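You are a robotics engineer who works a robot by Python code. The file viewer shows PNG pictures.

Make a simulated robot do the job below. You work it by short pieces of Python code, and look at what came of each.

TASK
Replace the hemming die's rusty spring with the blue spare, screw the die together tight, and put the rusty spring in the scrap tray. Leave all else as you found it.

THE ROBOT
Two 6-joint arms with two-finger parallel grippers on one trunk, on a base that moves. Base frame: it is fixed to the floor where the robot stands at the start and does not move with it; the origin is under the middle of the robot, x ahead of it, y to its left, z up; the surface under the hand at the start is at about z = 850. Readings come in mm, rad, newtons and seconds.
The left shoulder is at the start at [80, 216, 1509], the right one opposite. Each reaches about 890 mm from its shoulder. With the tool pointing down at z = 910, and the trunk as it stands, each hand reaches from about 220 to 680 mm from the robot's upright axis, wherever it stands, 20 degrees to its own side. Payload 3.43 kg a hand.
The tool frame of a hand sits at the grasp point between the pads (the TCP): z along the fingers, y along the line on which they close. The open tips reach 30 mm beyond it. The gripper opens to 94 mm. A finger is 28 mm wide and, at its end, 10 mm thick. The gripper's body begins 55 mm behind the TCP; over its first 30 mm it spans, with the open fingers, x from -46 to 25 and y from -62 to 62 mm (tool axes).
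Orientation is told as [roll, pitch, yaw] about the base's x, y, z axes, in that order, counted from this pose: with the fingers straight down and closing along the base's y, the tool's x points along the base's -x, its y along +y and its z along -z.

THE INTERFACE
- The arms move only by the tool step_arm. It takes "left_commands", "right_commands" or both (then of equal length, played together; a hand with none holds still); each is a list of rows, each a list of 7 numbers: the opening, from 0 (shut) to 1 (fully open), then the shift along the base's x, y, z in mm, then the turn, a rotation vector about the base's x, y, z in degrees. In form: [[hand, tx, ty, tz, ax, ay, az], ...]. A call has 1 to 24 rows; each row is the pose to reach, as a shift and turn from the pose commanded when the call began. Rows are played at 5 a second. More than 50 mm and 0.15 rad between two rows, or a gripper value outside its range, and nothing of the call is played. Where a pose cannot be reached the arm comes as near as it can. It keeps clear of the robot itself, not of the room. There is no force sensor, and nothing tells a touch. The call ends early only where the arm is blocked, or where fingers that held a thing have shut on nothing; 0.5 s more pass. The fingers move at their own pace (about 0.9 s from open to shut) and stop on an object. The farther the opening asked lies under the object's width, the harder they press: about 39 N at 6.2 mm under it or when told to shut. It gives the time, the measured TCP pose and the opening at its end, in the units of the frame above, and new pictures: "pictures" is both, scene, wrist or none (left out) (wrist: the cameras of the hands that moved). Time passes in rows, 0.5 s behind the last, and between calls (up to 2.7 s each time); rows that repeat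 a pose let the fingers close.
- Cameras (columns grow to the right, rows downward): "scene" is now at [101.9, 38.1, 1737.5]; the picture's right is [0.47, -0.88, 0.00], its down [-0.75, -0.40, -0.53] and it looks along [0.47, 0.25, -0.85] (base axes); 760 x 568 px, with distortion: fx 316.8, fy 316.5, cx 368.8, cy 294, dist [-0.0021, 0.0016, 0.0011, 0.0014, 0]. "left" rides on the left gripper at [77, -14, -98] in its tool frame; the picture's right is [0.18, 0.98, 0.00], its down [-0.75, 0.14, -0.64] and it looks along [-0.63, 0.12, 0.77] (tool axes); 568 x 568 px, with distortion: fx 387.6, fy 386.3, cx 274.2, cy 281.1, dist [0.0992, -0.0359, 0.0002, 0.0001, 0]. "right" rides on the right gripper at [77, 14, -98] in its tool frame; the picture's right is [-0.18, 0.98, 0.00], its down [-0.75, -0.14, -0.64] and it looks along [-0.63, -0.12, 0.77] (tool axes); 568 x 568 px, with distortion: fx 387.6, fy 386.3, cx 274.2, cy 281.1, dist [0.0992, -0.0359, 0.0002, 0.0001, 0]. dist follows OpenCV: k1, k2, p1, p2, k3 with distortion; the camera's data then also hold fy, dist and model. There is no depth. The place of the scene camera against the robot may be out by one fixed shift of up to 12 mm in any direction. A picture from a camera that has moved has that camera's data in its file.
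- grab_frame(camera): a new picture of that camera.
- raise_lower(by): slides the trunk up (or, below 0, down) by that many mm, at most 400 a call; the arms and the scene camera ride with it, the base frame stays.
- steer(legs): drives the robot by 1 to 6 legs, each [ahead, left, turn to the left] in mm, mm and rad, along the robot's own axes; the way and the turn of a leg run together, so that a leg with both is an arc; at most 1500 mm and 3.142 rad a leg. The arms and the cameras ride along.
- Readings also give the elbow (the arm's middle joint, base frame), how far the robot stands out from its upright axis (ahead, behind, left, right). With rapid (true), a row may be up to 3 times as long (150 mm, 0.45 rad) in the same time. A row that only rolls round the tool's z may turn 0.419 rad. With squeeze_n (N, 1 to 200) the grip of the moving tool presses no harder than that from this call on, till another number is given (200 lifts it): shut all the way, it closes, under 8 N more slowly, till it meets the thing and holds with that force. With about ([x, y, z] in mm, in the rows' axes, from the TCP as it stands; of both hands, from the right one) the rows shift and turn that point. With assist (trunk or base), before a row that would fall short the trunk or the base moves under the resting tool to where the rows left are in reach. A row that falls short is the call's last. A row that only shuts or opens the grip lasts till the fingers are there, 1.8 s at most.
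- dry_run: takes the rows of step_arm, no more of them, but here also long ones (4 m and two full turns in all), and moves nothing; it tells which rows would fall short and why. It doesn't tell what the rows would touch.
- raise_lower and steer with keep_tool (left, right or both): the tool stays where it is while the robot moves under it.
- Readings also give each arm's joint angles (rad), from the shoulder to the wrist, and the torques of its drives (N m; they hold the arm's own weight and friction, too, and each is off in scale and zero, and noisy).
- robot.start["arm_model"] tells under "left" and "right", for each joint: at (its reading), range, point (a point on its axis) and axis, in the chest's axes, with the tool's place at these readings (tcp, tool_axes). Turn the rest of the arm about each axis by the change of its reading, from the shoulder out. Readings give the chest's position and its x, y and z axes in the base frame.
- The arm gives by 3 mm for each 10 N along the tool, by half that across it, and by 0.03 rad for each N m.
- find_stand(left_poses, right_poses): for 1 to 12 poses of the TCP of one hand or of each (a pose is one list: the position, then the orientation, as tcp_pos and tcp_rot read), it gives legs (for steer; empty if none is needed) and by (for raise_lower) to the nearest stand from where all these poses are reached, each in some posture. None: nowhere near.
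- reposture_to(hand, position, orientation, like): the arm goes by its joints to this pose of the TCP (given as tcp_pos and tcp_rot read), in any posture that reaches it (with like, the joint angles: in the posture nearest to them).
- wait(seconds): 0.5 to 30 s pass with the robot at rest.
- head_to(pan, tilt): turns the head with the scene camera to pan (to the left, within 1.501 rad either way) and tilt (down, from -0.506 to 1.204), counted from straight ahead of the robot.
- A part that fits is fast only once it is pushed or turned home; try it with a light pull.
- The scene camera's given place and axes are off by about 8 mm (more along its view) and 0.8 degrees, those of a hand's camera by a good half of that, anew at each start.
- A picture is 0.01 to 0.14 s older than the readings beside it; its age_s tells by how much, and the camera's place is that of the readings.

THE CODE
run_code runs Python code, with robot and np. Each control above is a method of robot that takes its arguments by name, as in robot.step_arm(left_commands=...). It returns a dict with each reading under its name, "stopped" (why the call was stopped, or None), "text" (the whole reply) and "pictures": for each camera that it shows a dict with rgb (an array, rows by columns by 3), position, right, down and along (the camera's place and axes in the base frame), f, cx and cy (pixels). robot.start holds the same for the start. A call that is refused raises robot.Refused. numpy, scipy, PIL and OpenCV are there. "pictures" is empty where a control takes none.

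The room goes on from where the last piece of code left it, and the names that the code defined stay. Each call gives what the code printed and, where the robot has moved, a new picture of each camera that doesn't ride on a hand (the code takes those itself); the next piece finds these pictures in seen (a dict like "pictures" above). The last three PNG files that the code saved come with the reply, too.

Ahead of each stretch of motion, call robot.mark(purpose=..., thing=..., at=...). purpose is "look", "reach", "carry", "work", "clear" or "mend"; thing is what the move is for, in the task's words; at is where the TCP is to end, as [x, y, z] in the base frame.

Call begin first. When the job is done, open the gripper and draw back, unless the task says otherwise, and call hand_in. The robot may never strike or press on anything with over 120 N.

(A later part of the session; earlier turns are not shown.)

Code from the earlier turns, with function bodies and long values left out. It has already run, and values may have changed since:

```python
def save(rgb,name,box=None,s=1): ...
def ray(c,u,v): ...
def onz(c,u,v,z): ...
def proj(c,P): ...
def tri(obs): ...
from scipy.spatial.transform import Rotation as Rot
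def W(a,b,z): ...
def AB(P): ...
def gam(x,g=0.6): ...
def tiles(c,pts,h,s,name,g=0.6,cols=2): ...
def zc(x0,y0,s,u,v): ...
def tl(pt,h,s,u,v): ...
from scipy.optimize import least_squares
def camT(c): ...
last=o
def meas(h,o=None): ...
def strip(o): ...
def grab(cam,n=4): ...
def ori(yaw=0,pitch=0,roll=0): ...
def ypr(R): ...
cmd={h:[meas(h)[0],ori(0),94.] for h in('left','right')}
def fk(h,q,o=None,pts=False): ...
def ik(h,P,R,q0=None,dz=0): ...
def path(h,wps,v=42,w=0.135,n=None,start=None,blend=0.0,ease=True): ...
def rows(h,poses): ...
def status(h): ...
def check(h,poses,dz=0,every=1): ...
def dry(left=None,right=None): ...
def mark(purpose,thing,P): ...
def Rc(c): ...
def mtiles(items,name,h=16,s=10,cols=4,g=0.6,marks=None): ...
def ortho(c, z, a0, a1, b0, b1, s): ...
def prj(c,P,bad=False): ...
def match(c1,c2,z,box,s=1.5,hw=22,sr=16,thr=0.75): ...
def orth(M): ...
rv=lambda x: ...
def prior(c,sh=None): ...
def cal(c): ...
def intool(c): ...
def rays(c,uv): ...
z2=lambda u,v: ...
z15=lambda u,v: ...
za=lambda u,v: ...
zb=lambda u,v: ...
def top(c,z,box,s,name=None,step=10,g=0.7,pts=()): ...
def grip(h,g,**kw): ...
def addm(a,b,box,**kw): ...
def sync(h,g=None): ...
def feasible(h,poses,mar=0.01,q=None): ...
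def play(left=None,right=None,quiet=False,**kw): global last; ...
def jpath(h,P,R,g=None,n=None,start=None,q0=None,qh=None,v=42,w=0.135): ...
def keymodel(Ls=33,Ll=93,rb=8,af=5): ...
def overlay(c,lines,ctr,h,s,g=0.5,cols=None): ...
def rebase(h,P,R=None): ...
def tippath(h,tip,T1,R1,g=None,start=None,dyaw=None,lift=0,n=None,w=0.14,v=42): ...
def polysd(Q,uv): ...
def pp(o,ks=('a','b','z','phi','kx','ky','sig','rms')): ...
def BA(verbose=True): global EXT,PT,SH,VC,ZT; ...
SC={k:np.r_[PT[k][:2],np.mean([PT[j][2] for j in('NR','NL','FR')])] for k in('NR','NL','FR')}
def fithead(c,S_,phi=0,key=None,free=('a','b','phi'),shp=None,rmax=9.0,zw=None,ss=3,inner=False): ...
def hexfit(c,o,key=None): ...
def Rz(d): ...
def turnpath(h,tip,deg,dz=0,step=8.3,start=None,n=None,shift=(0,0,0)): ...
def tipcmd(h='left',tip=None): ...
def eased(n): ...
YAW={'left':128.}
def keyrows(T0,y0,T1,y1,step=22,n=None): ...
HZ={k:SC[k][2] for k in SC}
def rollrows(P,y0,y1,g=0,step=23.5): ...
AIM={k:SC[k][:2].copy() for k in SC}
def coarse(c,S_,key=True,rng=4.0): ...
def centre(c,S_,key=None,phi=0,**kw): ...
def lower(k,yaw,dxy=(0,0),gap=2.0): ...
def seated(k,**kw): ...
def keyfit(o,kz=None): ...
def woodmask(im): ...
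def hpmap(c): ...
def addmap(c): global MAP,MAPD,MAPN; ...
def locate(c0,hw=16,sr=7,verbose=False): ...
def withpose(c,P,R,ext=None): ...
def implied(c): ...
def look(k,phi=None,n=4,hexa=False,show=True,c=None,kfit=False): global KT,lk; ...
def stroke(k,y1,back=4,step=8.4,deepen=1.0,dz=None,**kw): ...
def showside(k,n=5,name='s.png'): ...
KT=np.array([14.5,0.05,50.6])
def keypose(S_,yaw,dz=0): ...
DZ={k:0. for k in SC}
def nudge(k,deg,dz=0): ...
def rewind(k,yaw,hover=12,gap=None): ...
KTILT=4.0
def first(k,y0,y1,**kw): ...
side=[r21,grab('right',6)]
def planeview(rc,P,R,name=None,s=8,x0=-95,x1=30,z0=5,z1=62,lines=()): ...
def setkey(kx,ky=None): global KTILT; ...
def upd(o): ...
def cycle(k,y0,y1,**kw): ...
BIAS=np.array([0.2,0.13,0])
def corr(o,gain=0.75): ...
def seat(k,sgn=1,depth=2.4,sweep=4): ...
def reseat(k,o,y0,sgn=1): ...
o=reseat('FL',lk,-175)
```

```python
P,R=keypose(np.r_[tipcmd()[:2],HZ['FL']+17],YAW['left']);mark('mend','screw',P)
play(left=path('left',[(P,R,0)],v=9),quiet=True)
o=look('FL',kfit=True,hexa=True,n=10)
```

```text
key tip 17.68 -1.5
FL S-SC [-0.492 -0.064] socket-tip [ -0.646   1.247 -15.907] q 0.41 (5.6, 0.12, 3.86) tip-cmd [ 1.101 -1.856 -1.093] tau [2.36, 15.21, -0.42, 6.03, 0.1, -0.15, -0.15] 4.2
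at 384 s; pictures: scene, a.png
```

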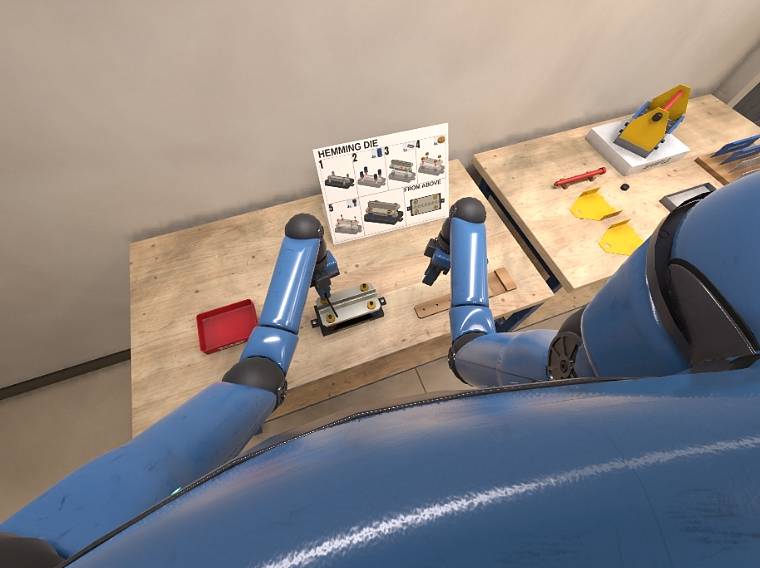

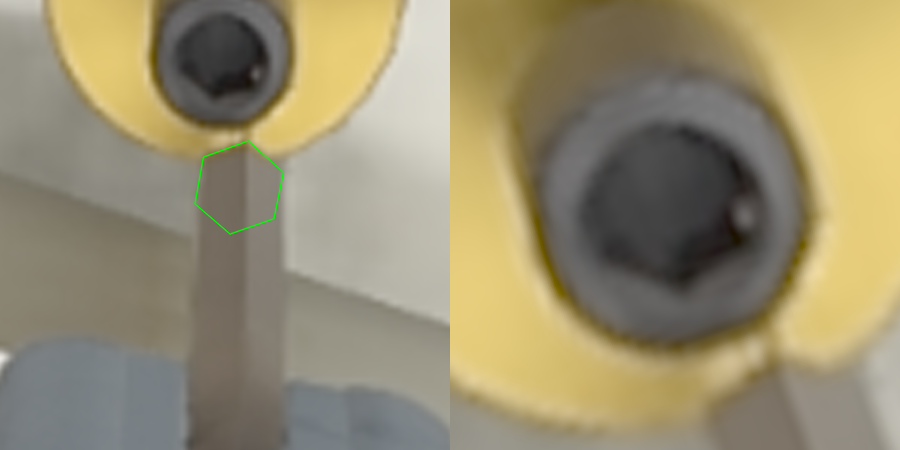

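```python
setkey(16.25)
def corr(o,gain=0.8,k=None):
    d1=(o['d']-o['c']['R']@(BIAS*.5))[:2];d2=SC[k][:2]-o['tip'][:2];d=np.r_[(d1+d2)/2 if np.linalg.norm(d1-d2)<0.7 else d1,0]
    return np.sign(d)*np.maximum(abs(d)*gain,abs(d)-.15)
def upd(o):
    off=(o['c']['R'].T@np.r_[o['d'][:2],0])[:2]
    if abs(off[0]-.28)>0.2: setkey(KT[0]+np.clip(off[0]-.28,-.6,.6))
    print('   end offset',off,'KT',KT)
def seat(k,sgn=1,depth=2.4,sweep=4):
    o=look(k,show='b.png');assert o['q']>0.2 and np.linalg.norm(o['d'][:2])<2.5
    T=tipcmd();d=corr(o,k=k);gap=-o['d'][2];y=YAW['left'];tot=T[2]-(HZ[k]+DZ[k]*.5-depth);dp=tot-gap
    mark('work','screw',cmd['left'][0]+d-[0,0,tot])
    play(left=[(*keypose(T+d,y+sgn*dy*sweep,-z),0) for z,dy in ((gap*.2,0),(gap*.9,0),(gap+dp*.45,.2),(gap+dp*.85,.55),(tot,1))],quiet=True);YAW['left']=y+sweep*sgn
    o=look(k,show='c.png');print('   tip-SC',(o['tip']-SC[k])[:2]);return o
def reseat(k,o,y0,sgn=1):
    T=tipcmd();d=corr(o,1,k);up=(o['tip']-T)[2]+0.8
    mark('mend','screw',cmd['left'][0]+d)
    play(left=[(*keypose(T+d*f,y,z),0) for f,y,z in((.5,(y0+YAW['left'])/2,up),(1,y0,up),(1,y0+sgn,up*.55),(1,y0+2*sgn,up*.2),(1,y0+4*sgn,0))],quiet=True);YAW['left']=y0+4*sgn
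    return look(k,show='c.png')
AIM['FL']=SC['FL'][:2]+[-.5,1.1]
o=first('FL',-175,137);upd(o)
r22=grab('right',6);save(np.clip(128+3*(r22['rgb']-side[-1]['rgb']),0,255),'b.png',(340,180,568,370),4)
```

```text
FL S-SC [-0.192 -0.127] socket-tip [-0.912  0.08  -1.078] q 0.29  tip-cmd [ 1.221 -1.307 -0.722] tau [2.07, 15.84, -0.38, 6.09, 0.01, -0.11, -0.14] 4.2
FL S-SC [-0.094 -0.23 ] socket-tip [ 0.156 -0.045  1.871] q 0.33  tip-cmd [ 0.968 -1.422  0.279] tau [1.75, 15.26, -0.5, 5.69, 0.38, 0.07, -0.1] 4.2
   tip-SC [-0.25  -0.185]
FL S-SC [ 0.142 -0.315] socket-tip [ 0.268 -0.433  2.658] q 0.35  tip-cmd [ 0.374 -0.983 -0.008] tau [1.14, 15.48, -0.49, 6.12, 0.53, 0.22, -0.13] 4.2
   end offset [0.487 0.132] KT [16.457  0.2   50.225]
at 394 s; pictures: scene, c.png, a.png, b.png
```

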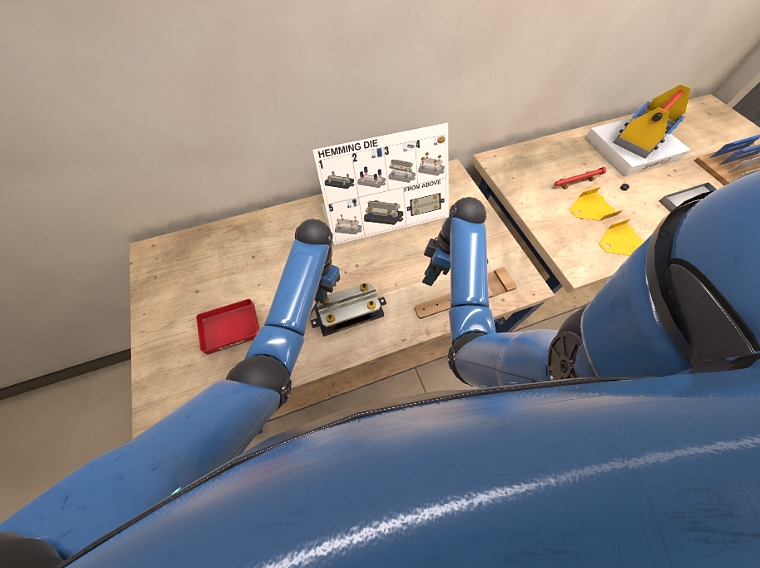

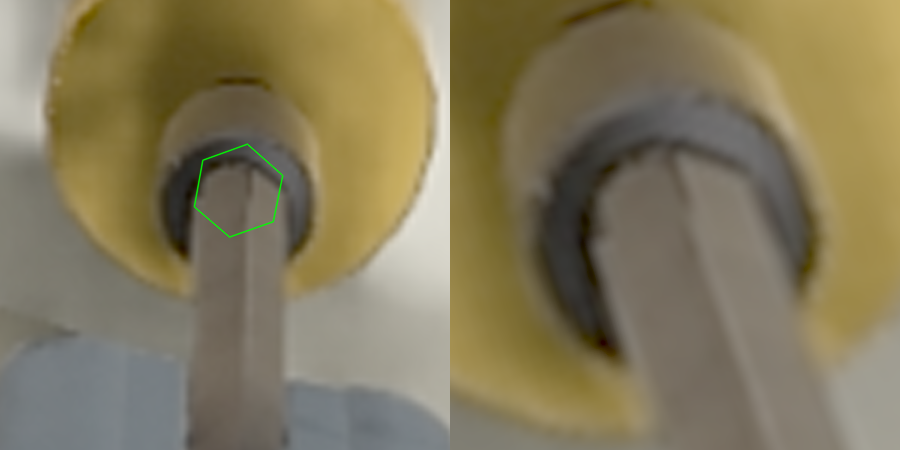

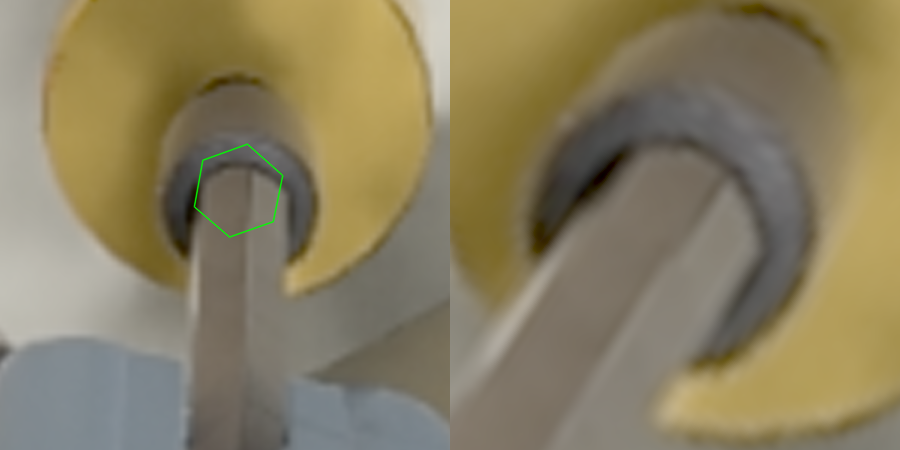

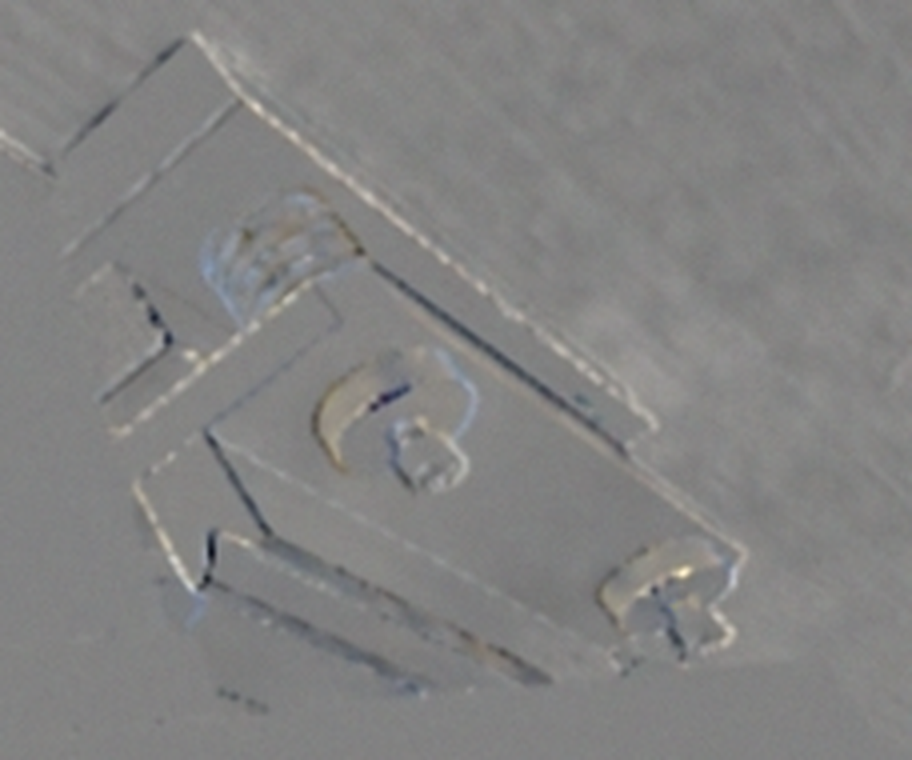

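```python
from scipy.ndimage import map_coordinates,gaussian_filter1d
def yellow(im): return 1-np.clip((im[...,2]+4)/(im[...,0]+4),0,0.8)
def cylfit(c,ctr,z0,z1,rad,feat=yellow,rng=3.0,freer=False,thr=0.12,angs=None):
    F=feat(np.asarray(c['rgb'],float));ctr=np.array(ctr[:2],float);rgb=np.asarray(c['rgb'],float)
    for it in range(3):
        an=np.radians(np.arange(0,360,4.) if angs is None else angs);nn=np.c_[np.cos(an),np.sin(an)];t=np.arange(-rng,rng+.01,.1);E=[]
        for n_ in nn:
            z=z0 if (c['position'][:2]-(ctr+rad*n_))@n_>0 else z1
            uv=prj(c,np.c_[ctr+(rad+t)[:,None]*n_,t*0+z])
            if uv.min()<1 or uv.max()>566: continue
            f=map_coordinates(F,uv.T[::-1],order=1);g=-gaussian_filter1d(f,3,order=1);i=g.argmax()
            lo,hi=max(i-9,0),min(i+9,len(t)-1)
            if i<2 or i>len(t)-3 or f[lo]-f[hi]<thr: continue
            px=rgb[int(round(uv[hi,1])),int(round(uv[hi,0]))]
            if px[2]>px[0]*1.1 and px.max()<130: continue   # a finger
            w=np.maximum(g[lo:hi+1]-g[i]*.4,0);E.append((*(ctr+(rad+(t[lo:hi+1]@w)/w.sum())*n_),z))
        E=np.array(E)
        s=least_squares(lambda x:np.linalg.norm(E[:,:2]-x[:2],axis=1)-(x[2] if freer else rad),np.r_[ctr,rad] if freer else ctr,loss='cauchy',f_scale=0.2 if it else 0.6)
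        ctr=s.x[:2];rng=1.6
        if freer: rad=s.x[2]
    return dict(ctr=ctr,rad=rad,n=int((abs(s.fun)<.3).sum()),mad=float(np.median(abs(s.fun))),E=E)
def circ(ctr,z,r,n=48): a=np.linspace(0,2*np.pi,n);return np.c_[ctr[0]+r*np.cos(a),ctr[1]+r*np.sin(a),a*0+z]
ZP=916.3;WH=7.6;WR=12.5
def findwasher(c,ctr,z0,name='a.png',**kw):
    w=cylfit(c,ctr,z0,z0+WH,WR,freer=True,**kw);print('washer',w['ctr'],'r',round(w['rad'],2),'n',w['n'],'mad',round(w['mad'],2))
    w['im']=overlay(c,[circ(w['ctr'],z,w['rad']) for z in(z0,z0+WH)],prj(c,np.r_[w['ctr'],z0+5])[0],60,5,g=.7)
    if name: save(w['im'],name)
    return w
P0,Ra,_=cmd['left'];LPARK=keypose([570,790,955],125)
pl_=[(P0+[0,0,z],Ra,0) for z in(3,9,20)];pl_+=path('left',[(*LPARK,0)],start=pl_[-1])
pr_=[tuple(cmd['right'])]*3+jpath('right',np.r_[SC['NR'][:2],978],ori(0),37)
check('right',pr_,every=2)
mark('reach','washer and screw',np.r_[SC['NR'][:2],945.5])
play(left=pl_,right=pr_);YAW['left']=125
c=locate(grab('right',6),verbose=True);print(c['P']-cmd['right'][0],Rot.from_matrix(c['R']@cmd['right'][1].T).as_rotvec(degrees=True))
w=findwasher(c,SC['NR'],ZP);print(w['ctr']-SC['NR'][:2]);w2=findwasher(c,SC['FR'],ZP,'b.png');print(w2['ctr']-SC['FR'][:2]);save(c['rgb'],'c.png',s=1.5)
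```

```text
[585.  63. 990.] [50. -9. 12.] [ 0.417  0.2    0.     1.571  0.22  -1.925 -1.245] 0.0 0.082
[585.  63. 990.] [50. -9. 12.] [ 0.417  0.2    0.     1.571  0.22  -1.925 -1.245] 0.0 0.082
[590.93  103.202 985.677] [39.412 -3.928 11.075] [ 0.294  0.169  0.     1.607  0.172 -1.896 -0.943] 0.0 0.111
[592.478 155.109 981.408] [25.3    0.477  7.499] [ 0.132  0.13   0.     1.653  0.11  -1.859 -0.545] 0.0 0.148
[586.986 205.999 978.816] [10.672  1.429  2.843] [-0.032  0.089  0.     1.7    0.047 -1.821 -0.142] 0.0 0.187
[579.014 241.696 978.   ] [0. 0. 0.] [-0.153  0.059  0.     1.733  0.    -1.793  0.153] 0.0 0.214
left t 397.5 pos [ 566.872  796.859 1005.2  ] ypr [124.733  -8.079   0.057] err [ 2.042 -0.873 -1.828] [ 0.025  0.087 -0.259] open 4.2 
   q [0.396, 0.154, 0.0, 1.696, -0.145, -1.876, 1.738] tau [1.65, 10.37, -0.33, 6.32, -0.23, 0.14, -0.07] chest z 1508.5
right t 397.5 pos [576.847 243.521 978.7  ] ypr [ 0.286 -0.286  0.229] err [-2.167  1.825  0.7  ] [ 0.23  -0.286  0.287] open 36.2 
   q [-0.155, 0.054, 0.0, 1.744, 0.003, -1.791, 0.152] tau [1.62, 7.92, -0.83, 7.41, 0.1, -0.05, -0.2] chest z 1508.5
locate n 160 rms 0.73 [ 0.058  1.023 -0.003 -0.069  0.015  0.012] sd [0.075 0.07  0.105 0.016 0.035 0.012]
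[-1.631  2.596  0.622] [ 0.11  -0.225  0.264]
washer [578.512 241.88 ] r 12.2 n 67 mad 0.09
[-0.502  0.184]
washer [638.408 241.644] r 12.2 n 35 mad 0.03
[-0.609  0.16 ]
at 397 s; pictures: scene, a.png, b.png, c.png
```

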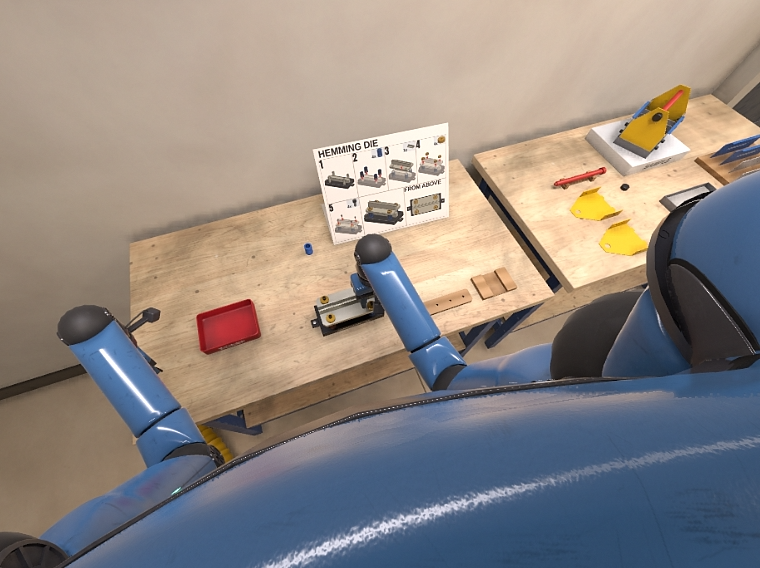

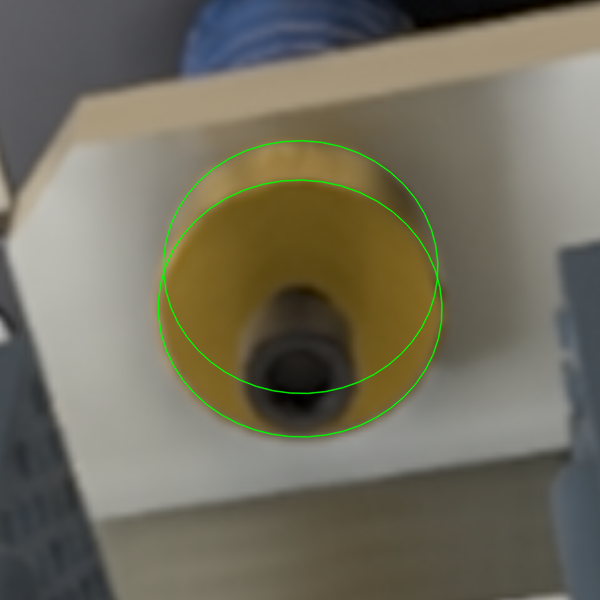

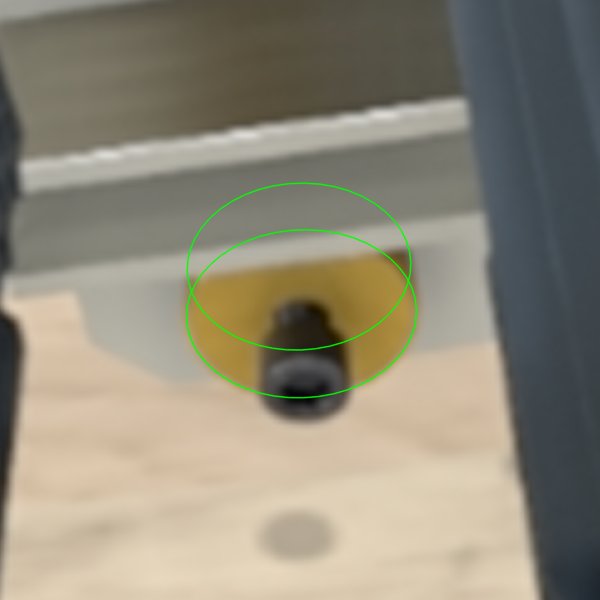

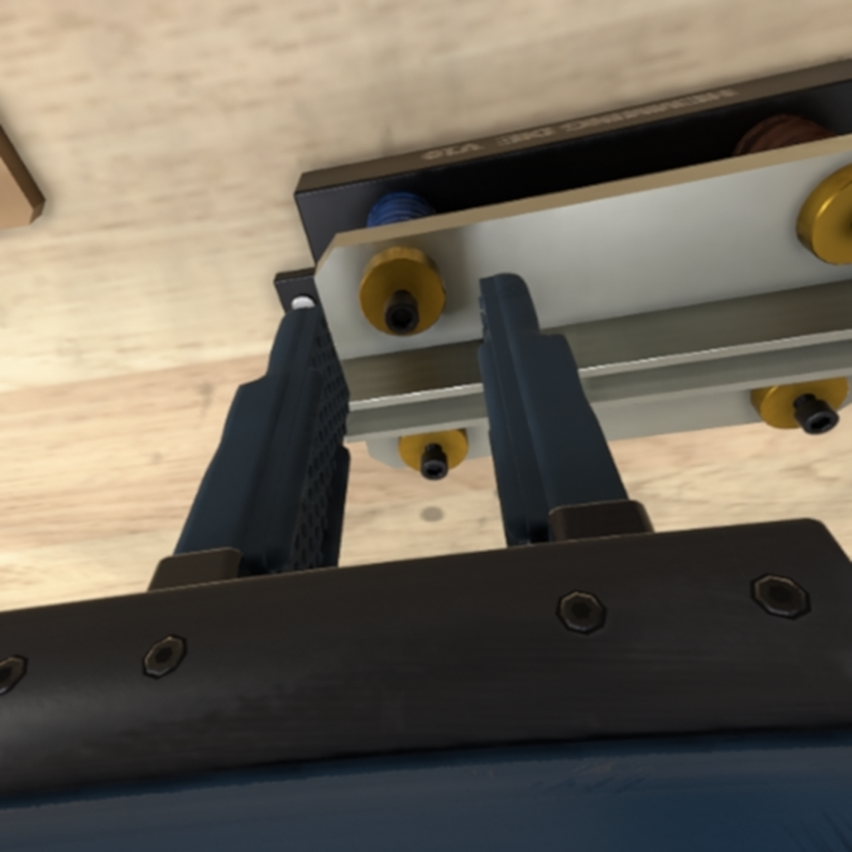

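```python
rebase('right',c['P'],c['R'])
ZP=915.7;WH=8.0;WR=12.2
G=np.r_[SC['NR'][:2]+[0,.1],945.5]
play(right=path('right',[(G,ori(0),34)],v=14),quiet=True)
grip('right',0,squeeze_n=20)
g0=locate(grab('right',4));wa=findwasher(g0,SC['NR'],ZP,None);print(g0['P']-cmd['right'][0])
mark('carry','washer and screw',G+[0,0,8])
play(right=[(G+[0,0,z],ori(0),0) for z in(1.5,4,6.5,8)])
g1=locate(grab('right',4));wb=findwasher(g1,SC['NR'],ZP+g1['P'][2]-g0['P'][2],None);print(g1['P']-cmd['right'][0])
save(np.hstack([wa['im'],wb['im']]),'a.png')
```

```text
right t 399.7 pos [579.493 241.321 946.3  ] ypr [-0.172 -0.115  0.   ] err [ 0.479 -0.474  0.8  ] [-0.    -0.115 -0.172] open 24.2 
   q [-0.15, 0.054, 0.0, 1.642, 0.0, -1.693, 0.154] tau [1.48, 8.12, -0.83, 7.09, 0.29, 0.03, -0.21] chest z 1508.5
washer [579.127 241.345] r 12.33 n 19 mad 0.1
[-0.23  -0.412  0.773]
right t 400.7 pos [580.374 240.726 951.   ] ypr [-0.172  0.     0.172] err [ 1.36 -1.07 -2.5 ] [ 0.172 -0.    -0.172] open 24.2 
   q [-0.148, 0.056, 0.0, 1.655, 0.002, -1.71, 0.152] tau [1.52, 10.29, -0.63, 8.72, 0.04, 0.55, -0.27] chest z 1507.3
washer [579.952 241.305] r 13.16 n 39 mad 0.1
[ 0.504 -0.432 -2.337]
at 401 s; pictures: scene, a.png
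```

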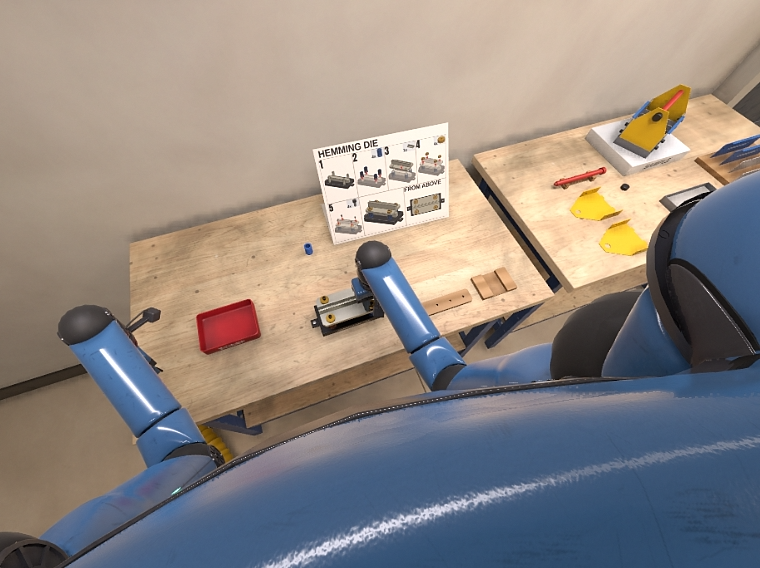

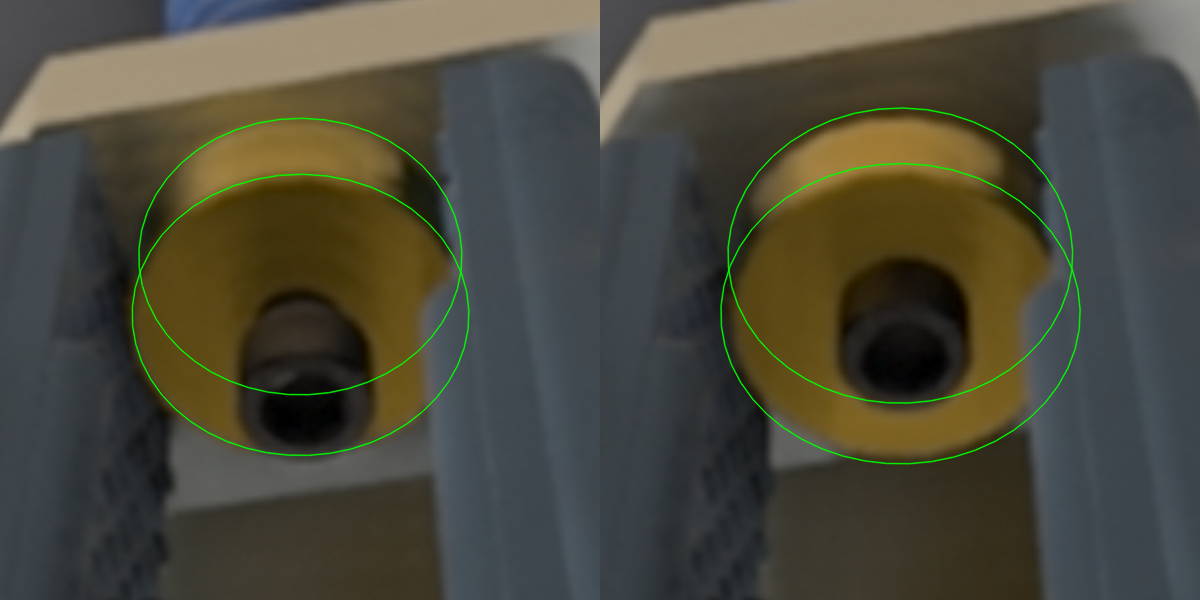

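```python
HT=np.array([-5,0,22.7])   # head top in the right tool frame
def toolat(S_,yaw,tip,dz=0): R=ori(yaw);return np.array(S_,float)+[0,0,dz]-R@tip,R
S_=np.r_[SC['NR'][:2],HZ['NR']]
mark('mend','screw',toolat(S_,-60,HT)[0])
play(right=[(G+[0,0,z],ori(0),0) for z in(5,2,0.3)],quiet=True);grip('right',29,quiet=True)
ps=path('right',[(*toolat(S_,0,HT,2),29),(*toolat(S_,-20,HT,12),20),(*toolat(S_,-60,HT,12),14),(*toolat(S_,-60,HT,0),14)],v=8)
play(right=ps)
c=locate(grab('right',4));print(c['P']-cmd['right'][0]);o=centre(c,S_);print(o['S']-S_,o['q'],c['R'].T@(o['S']-c['P']))
save(overlay(c,[circ(S_,S_[2],4.75)],prj(c,S_)[0],80,4),'a.png')
```

```text
right t 405.1 pos [577.276 246.219 955.6  ] ypr [-60.275  -0.115  -0.115] err [ 0.762  0.193 -1.037] [-0.156  0.042 -0.275] open 13.1 
   q [-0.164, 0.054, 0.0, 1.674, -0.003, -1.728, 1.216] tau [1.12, 7.61, -0.87, 8.15, 0.13, -0.04, -0.2] chest z 1507.4
[ 0.766 -0.502 -0.586]
[0.063 0.543 0.   ] 0.16563898 [-3.658  0.02  22.128]
at 405 s; pictures: scene, a.png
```

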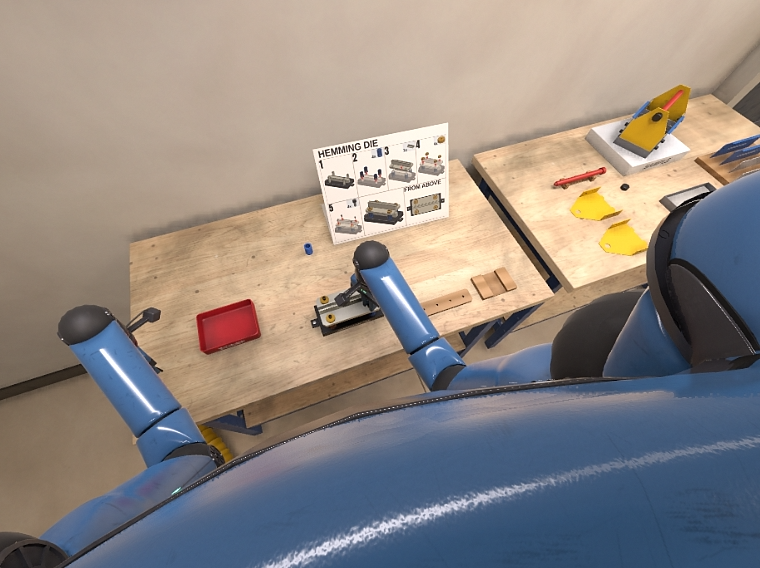

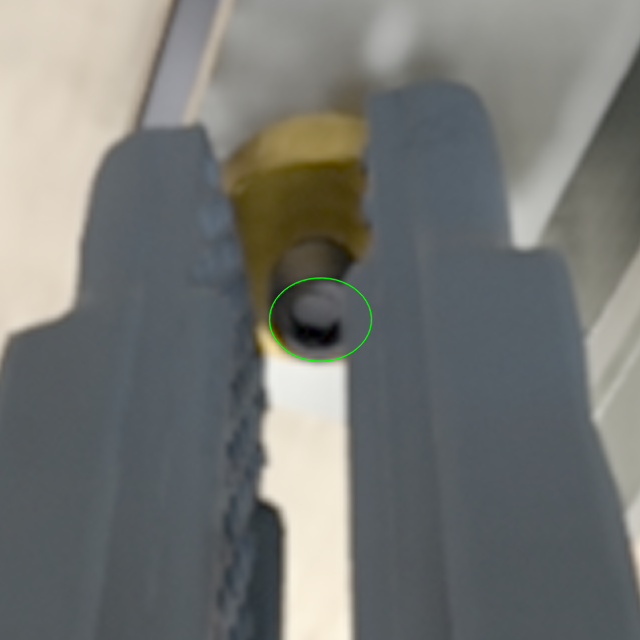

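```python
ht=c['R'].T@(S_-c['P']);print(ht);off=c['P']-cmd['right'][0];z0=c['P'][2]
mark('work','screw',toolat(S_,100,ht)[0])
grip('right',0,squeeze_n=25)
def twist(S_,y0,y1,ht,lift,lift0=None):
    n=int(np.ceil(abs(y1-y0)/8.4));T0=cmd['right'][0]+cmd['right'][1]@ht;T1=S_+[0,0,lift]
    return [(*toolat(T0+(T1-T0)*min(1,(i+1)/5),y0+(y1-y0)*(i+1)/n,ht),0) for i in range(n)]
y=-60
for y1 in (-5,50,105):
    play(right=twist(S_,y,y1,ht,2.0));y=y1
    c=locate(grab('right',3));h_=c['P']+c['R']@ht-S_;print('head moved',h_)
    if h_[2]>1.3: break
save(overlay(c,[circ(S_,S_[2],4.75)],prj(c,S_)[0],80,4),'a.png')
```

```text
[-4.098 -0.303 22.131]
right t 407.2 pos [577.036 245.949 955.1  ] ypr [-59.874   0.172  -0.057] err [ 0.522 -0.077 -1.537] [0.12  0.136 0.126] open 8.5 
   q [-0.161, 0.052, 0.0, 1.672, 0.003, -1.728, 1.206] tau [0.24, 11.13, -0.75, 9.27, 0.62, 0.26, -0.15] chest z 1507.4
right t 409.0 pos [576.028 243.099 959.7  ] ypr [-5.099 -0.229 -0.115] err [1.07  0.744 1.632] [-0.134 -0.218 -0.1  ] open 8.5 
   q [-0.154, 0.045, 0.0, 1.691, -0.003, -1.733, 0.241] tau [1.08, 7.51, -0.89, 7.65, 0.15, -0.19, -0.12] chest z 1507.4
head moved [ 0.857 -0.925  2.868]
at 409 s; pictures: scene, a.png
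```

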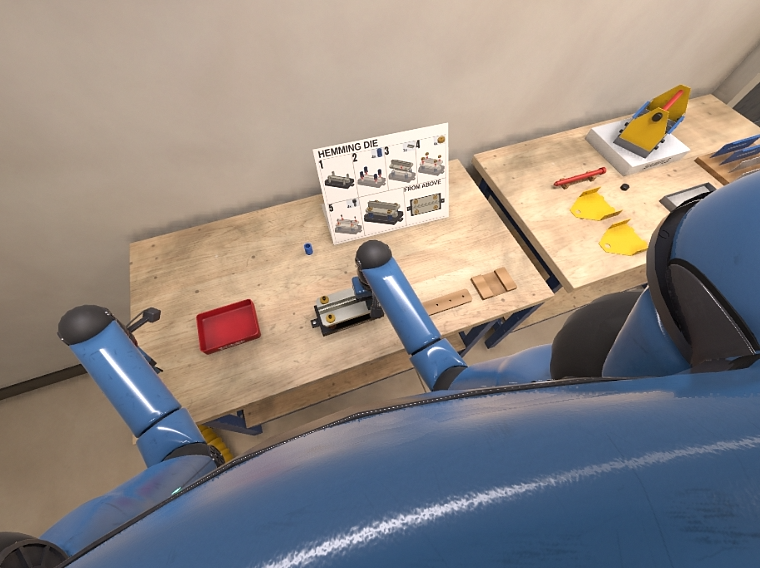

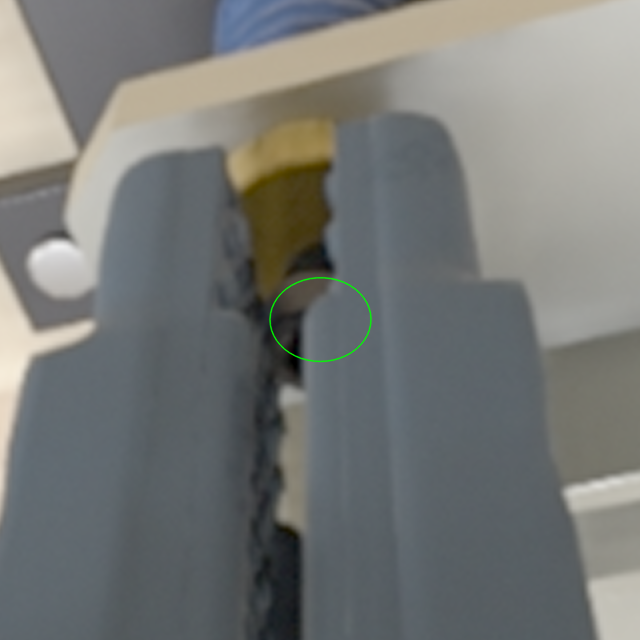

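```python
def regrip_washer(k,yaw_now):
    P,R,_=cmd['right'];G=np.r_[SC[k][:2]+[0,.4],945.2]
    mark('reach','washer and screw',G)
    play(right=[(P-[0,0,2.2],R,0)],quiet=True);grip('right',31,quiet=True)
    play(right=path('right',[(G,ori(0),31)],v=6),quiet=True)
    return G
def lift_washer(k):
    G=cmd['right'][0];grip('right',0,squeeze_n=20,quiet=True);t0=np.array(last['right_joint torques'])
    g0=locate(grab('right',4));wa=findwasher(g0,SC[k],ZP,None)
    mark('carry','washer and screw',G+[0,0,8])
    play(right=[(G+[0,0,z],ori(0),0) for z in(1.5,4,6.5,8)],quiet=True)
    g1=locate(grab('right',4));dz=g1['P'][2]-g0['P'][2];wb=findwasher(g1,SC[k],ZP+dz,None)
    print('opening',last['right_opening'],'rose',dz,'err',g0['P']-G,g1['P']-cmd['right'][0],'dtau',np.array(last['right_joint torques'])-t0)
    save(np.hstack([wa['im'],wb['im']]),'a.png');GR[k]=g0
    return dz>6.3
GR={}
regrip_washer('NR',-5);print(lift_washer('NR'))
```

```text
washer [579.596 242.396] r 12.31 n 24 mad 0.09
washer [579.988 242.148] r 13.16 n 43 mad 0.08
opening 24.0 rose 5.8174673381989805 err [0.117 0.344 0.926] [ 0.277  0.051 -1.256] dtau [-0.69  1.4  -0.01  2.23  0.35  0.11 -0.11]
False
at 415 s; pictures: scene, a.png
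```

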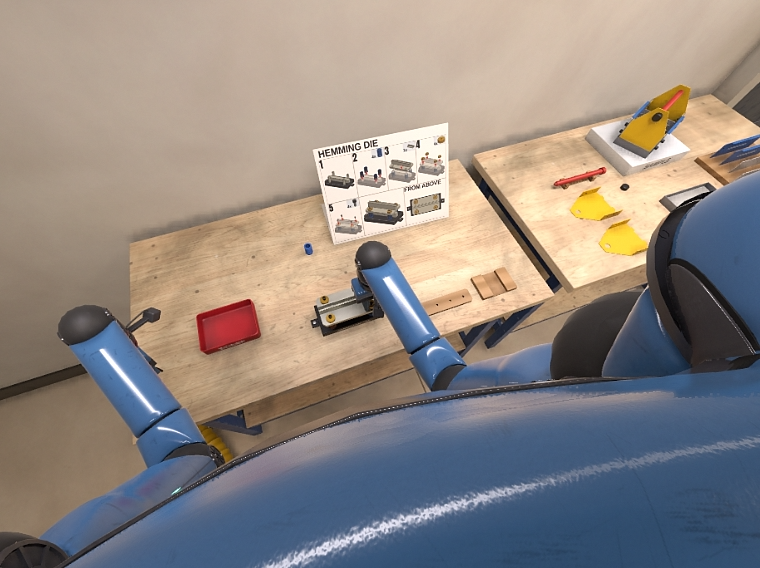

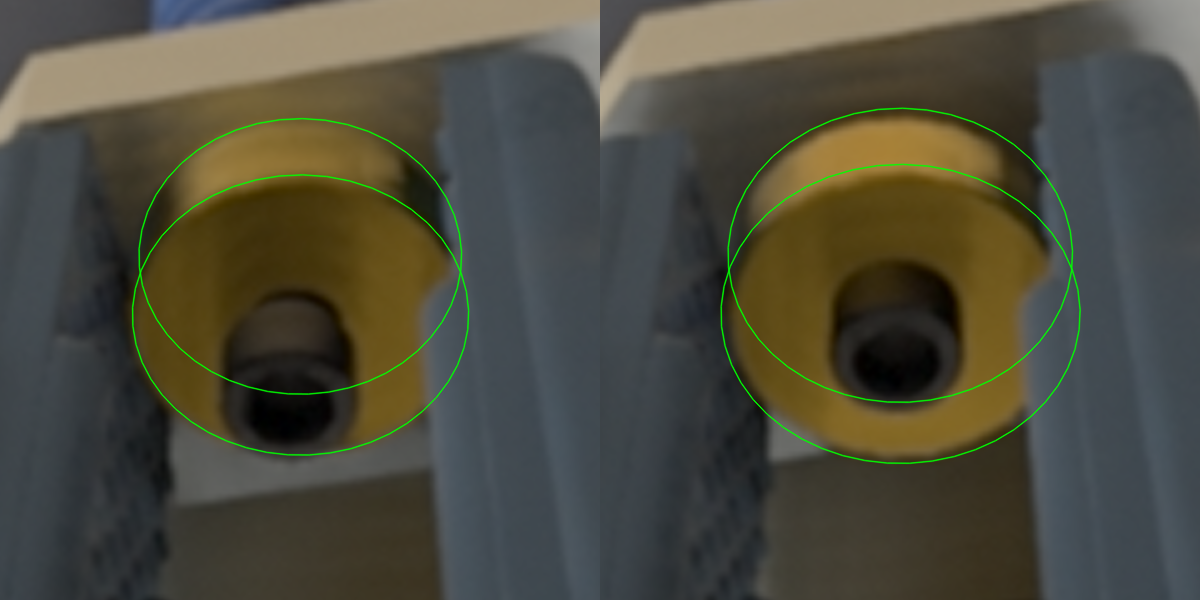

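```python
G=cmd['right'][0];play(right=[(G+[0,0,z],ori(0),0) for z in(2,5)])
g1=locate(grab('right',4));print(g1['P']-GR['NR']['P'],g1['P']-cmd['right'][0])
```

```text
right t 415.3 pos [579.575 242.584 956.4  ] ypr [-0.229 -0.172  0.057] err [ 0.561  0.488 -1.8  ] [ 0.057 -0.172 -0.229] open 24.0 
   q [-0.152, 0.056, 0.0, 1.676, 0.0, -1.726, 0.155] tau [0.9, 8.47, -1.2, 7.42, 0.1, -0.11, -0.17] chest z 1509.2
[ 0.45  -0.157 11.246] [ 0.566  0.187 -0.828]
at 415 s; pictures: scene
```

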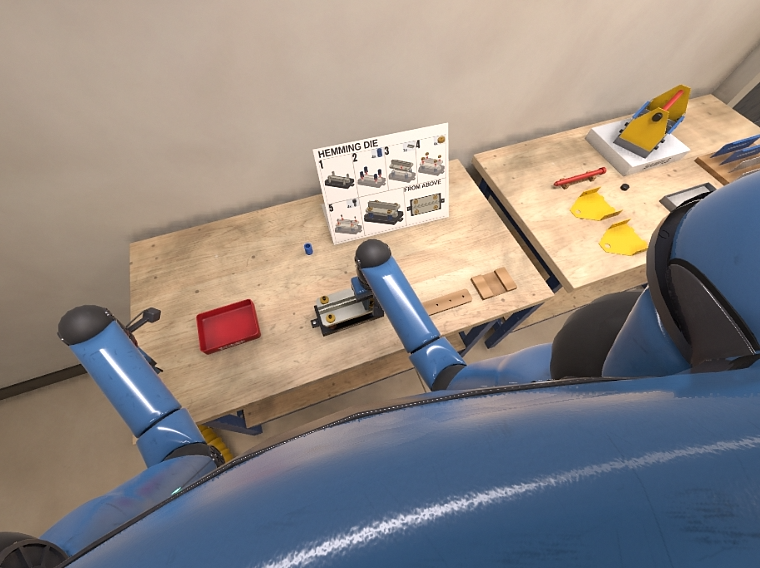

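```python
RK={'NR':np.array([538.6,87.7,859.9]),'FR':np.array([538.5,43.7,859.9]),'NL':np.array([538.35,-0.3,859.9]),'FL':np.array([538.2,-44.1,859.9])}
def held_screw(c,zb):
    """washer bottom centre / screw axis in the tool frame; zb = washer bottom's tool z"""
    S_=c['P']+c['R']@[0,0,zb-13.2];o=centre(c,S_,zw=S_[2]-5);h_=c['R'].T@(o['S']-c['P'])
    return np.r_[h_[:2],zb],o
WT={}
def to_rack(k):
    zb=GR[k]['P'][2]-ZP;c=cal(grab('right',4));wt,o=held_screw(c,zb);WT[k]=wt;print('screw in tool',wt,o['q'])
    P0=cmd['right'][0];P1,R=toolat(RK[k],0,wt,8)
    mark('carry','washer and screw',P1-[0,0,8])
    zt=990 if k!='NR' else 965
    play(right=path('right',[(np.r_[P0[:2],zt],R,0),(np.r_[P1[0]+10,min(P0[1]-50,175),zt-3],R,0),(P1+[0,0,35],R,0),(P1,R,0)],v=32,blend=.7),quiet=True)
    c=locate(grab('right',4),verbose=True);wt,o=held_screw(c,zb);d=RK[k]-(c['P']+c['R']@wt);print('screw in tool',wt,'to go',d)
    save(overlay(c,[circ(RK[j],859.9,3.1) for j in RK]+[circ(o['S'],o['S'][2],4.75)],(270,230),140,4),'a.png')
    return d
d=to_rack('NR')
```

```text
screw in tool [ 0.064 -0.179 30.426] 0.34931043
locate n 49 rms 0.73 [ 0.441  0.124  0.412 -0.043 -0.005  0.121] sd [0.047 0.059 0.075 0.037 0.053 0.022]
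screw in tool [ 0.26  -0.119 30.426] to go [ 0.784  0.631 -7.083]
at 418 s; pictures: scene, a.png
```

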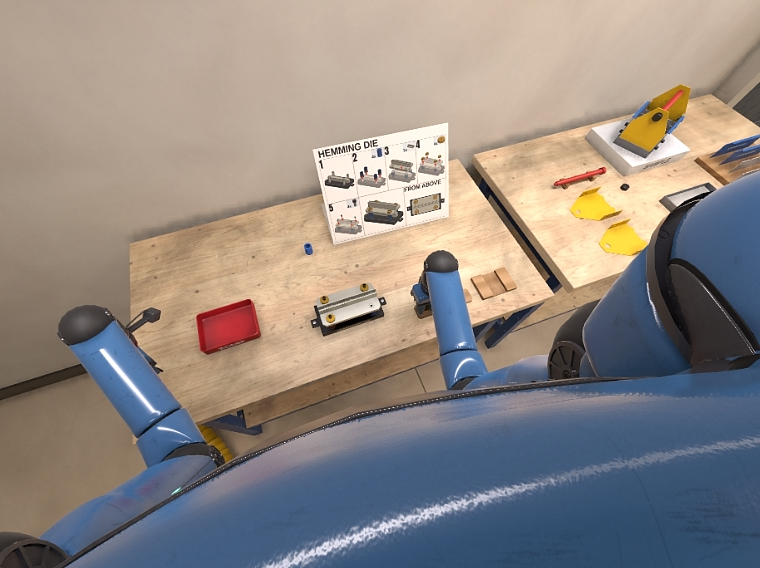

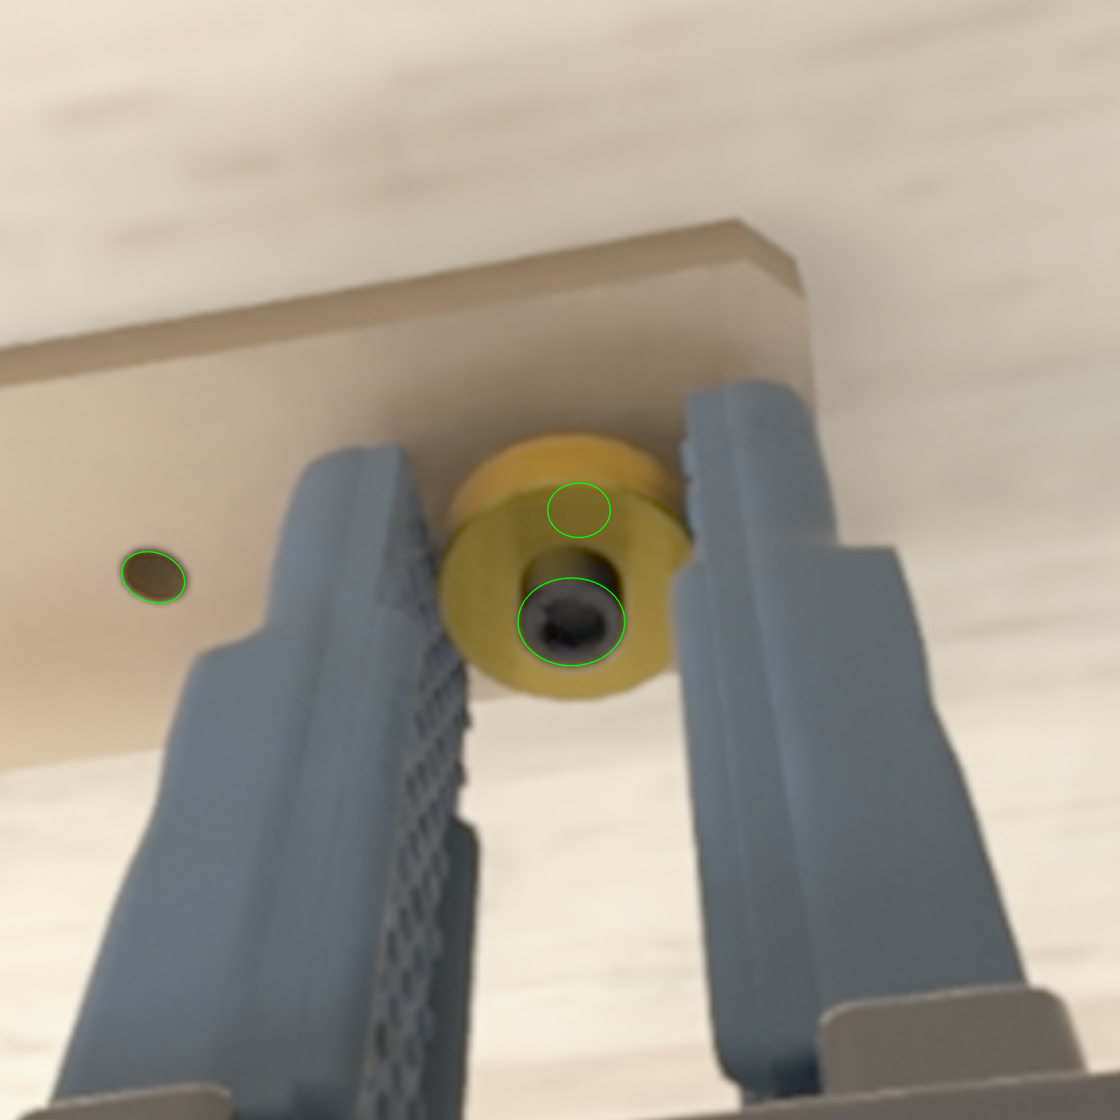

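```python
def set_down(d,extra=0.4,g=33):
    P,R,_=cmd['right'];play(right=[(P+[d[0],d[1],(d[2]-extra)*f],R,0) for f in(.12,.4,.72,1)],quiet=True)
    mark('clear','washer and screw',cmd['right'][0]+[0,0,30]);grip('right',g,quiet=True)
    return locate(grab('right',4))
def to_washer(k):
    P0,R,g=cmd['right'];P1=np.r_[SC[k][:2],972 if k[0]=='N' else 975]
    mark('reach','washer and screw',np.r_[P1[:2],945.5])
    play(right=path('right',[(P0+[0,0,35],R,g),(np.r_[P0[0]+(P1[0]-P0[0])*.5,170,984],R,34),(P1+[0,-10,9],R,34),(P1,R,34)],v=38,blend=.7),quiet=True)
    c=locate(grab('right',4));print('err',c['P']-cmd['right'][0]);w=findwasher(c,SC[k],ZP,None);print(w['ctr']-SC[k][:2]);return c
c=set_down(d);w=findwasher(c,RK['NR'],859.9)
c=to_washer('FR');save(c['rgb'],'b.png',s=1.5);post=c
top(c,916,(SC['NR'][0]-16,SC['NR'][0]+16,SC['NR'][1]-16,SC['NR'][1]+16),25,'c.png',step=5)
```

```text
washer [539.694  88.07 ] r 12.09 n 56 mad 0.14
err [ 0.73  -0.174 -1.746]
washer [638.878 241.579] r 12.2 n 61 mad 0.12
[-0.139  0.095]
at 422 s; pictures: scene, a.png, b.png, c.png
```

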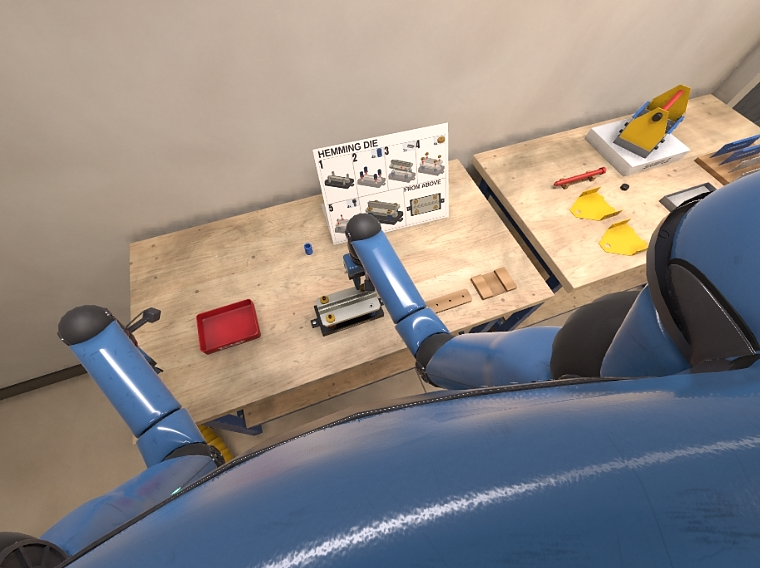

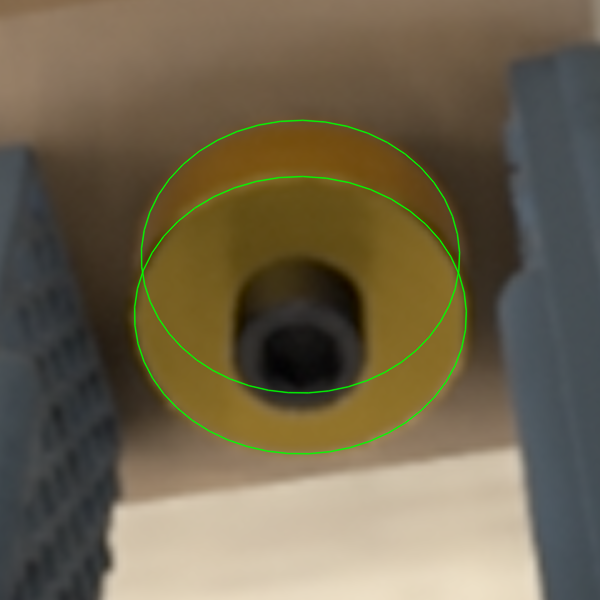

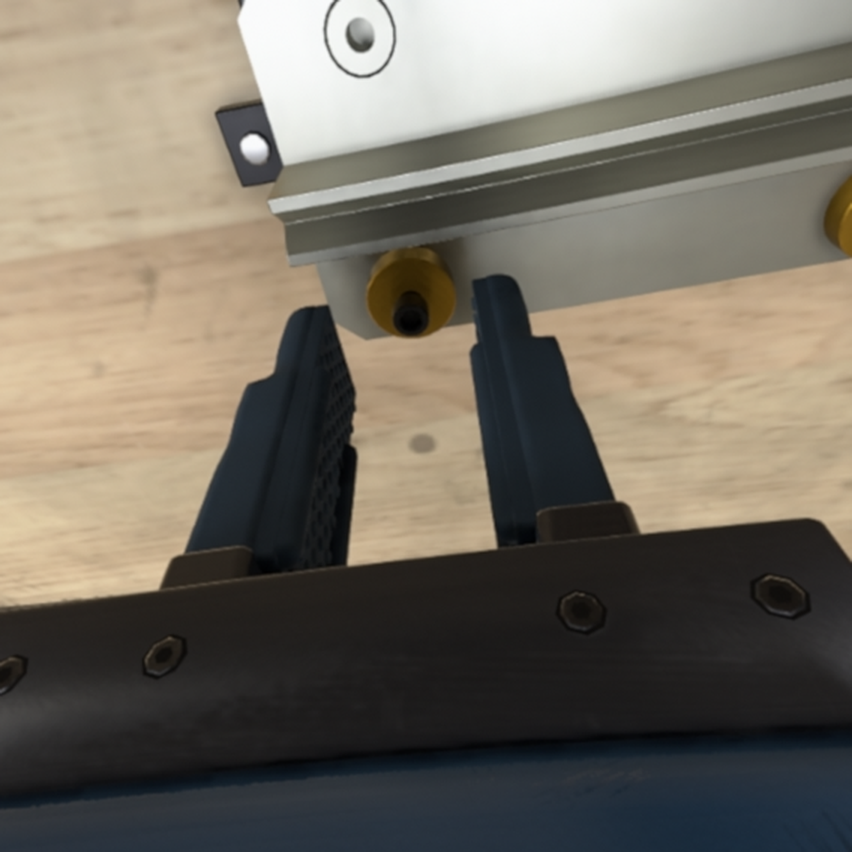

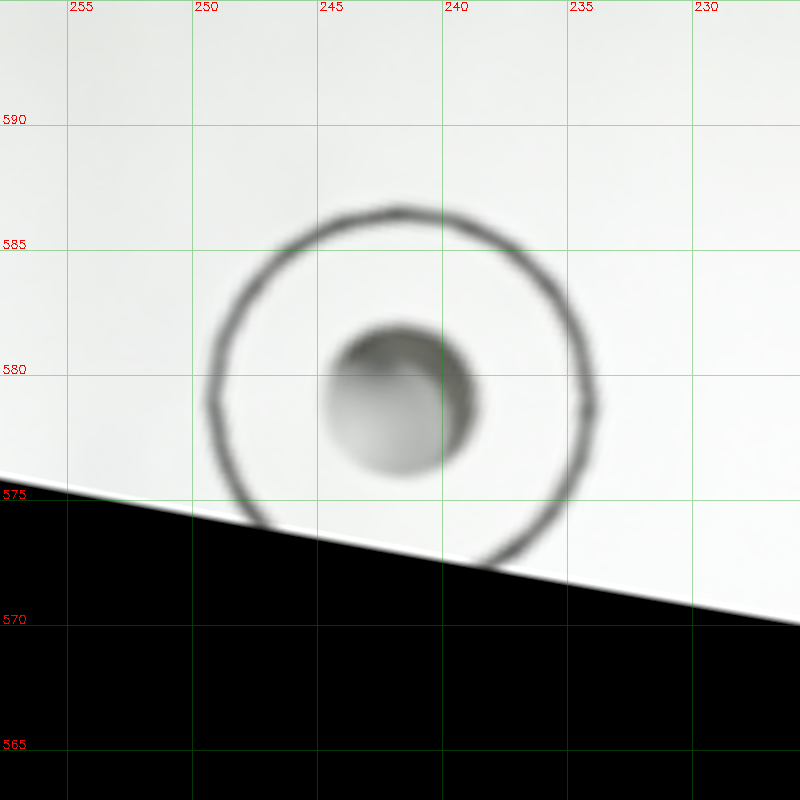

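```python
def lift_washer(k,c):
    e=c['P']-cmd['right'][0];G=np.r_[SC[k][:2]-e[:2]*.7,945.6-min(e[2],0)*.5]
    play(right=path('right',[(G,ori(0),32)],v=13),quiet=True)
    grip('right',0,squeeze_n=20,quiet=True);t0=np.array(last['right_joint torques'])
    g0=locate(grab('right',4));wa=findwasher(g0,SC[k],ZP,None)
    mark('carry','washer and screw',G+[0,0,11])
    play(right=[(G+[0,0,z],ori(0),0) for z in(2,5,8,10.5)],quiet=True)
    g1=locate(grab('right',4));dz=g1['P'][2]-g0['P'][2];wb=findwasher(g1,SC[k],ZP+dz,None)
    print('opening',last['right_opening'],'rose',dz,'err',g0['P']-G,g1['P']-cmd['right'][0],'dtau',np.array(last['right_joint torques'])-t0)
    save(np.hstack([wa['im'],wb['im']]),'b.png');GR[k]=g0
    return dz>7.3
ok=lift_washer('FR',c)
if ok:
    d=to_rack('FR');c=set_down(d);w=findwasher(c,RK['FR'],859.9,'c.png')
```

```text
washer [639.994 241.466] r 11.22 n 23 mad 0.37
washer [637.328 241.08 ] r 12.32 n 42 mad 0.1
opening 24.3 rose 6.633289793380868 err [ 0.614  0.484 -0.355] [ 0.866 -0.627 -4.222] dtau [-0.08  4.59 -0.15  3.64 -0.13 -0.14 -0.01]
at 425 s; pictures: scene, b.png
```

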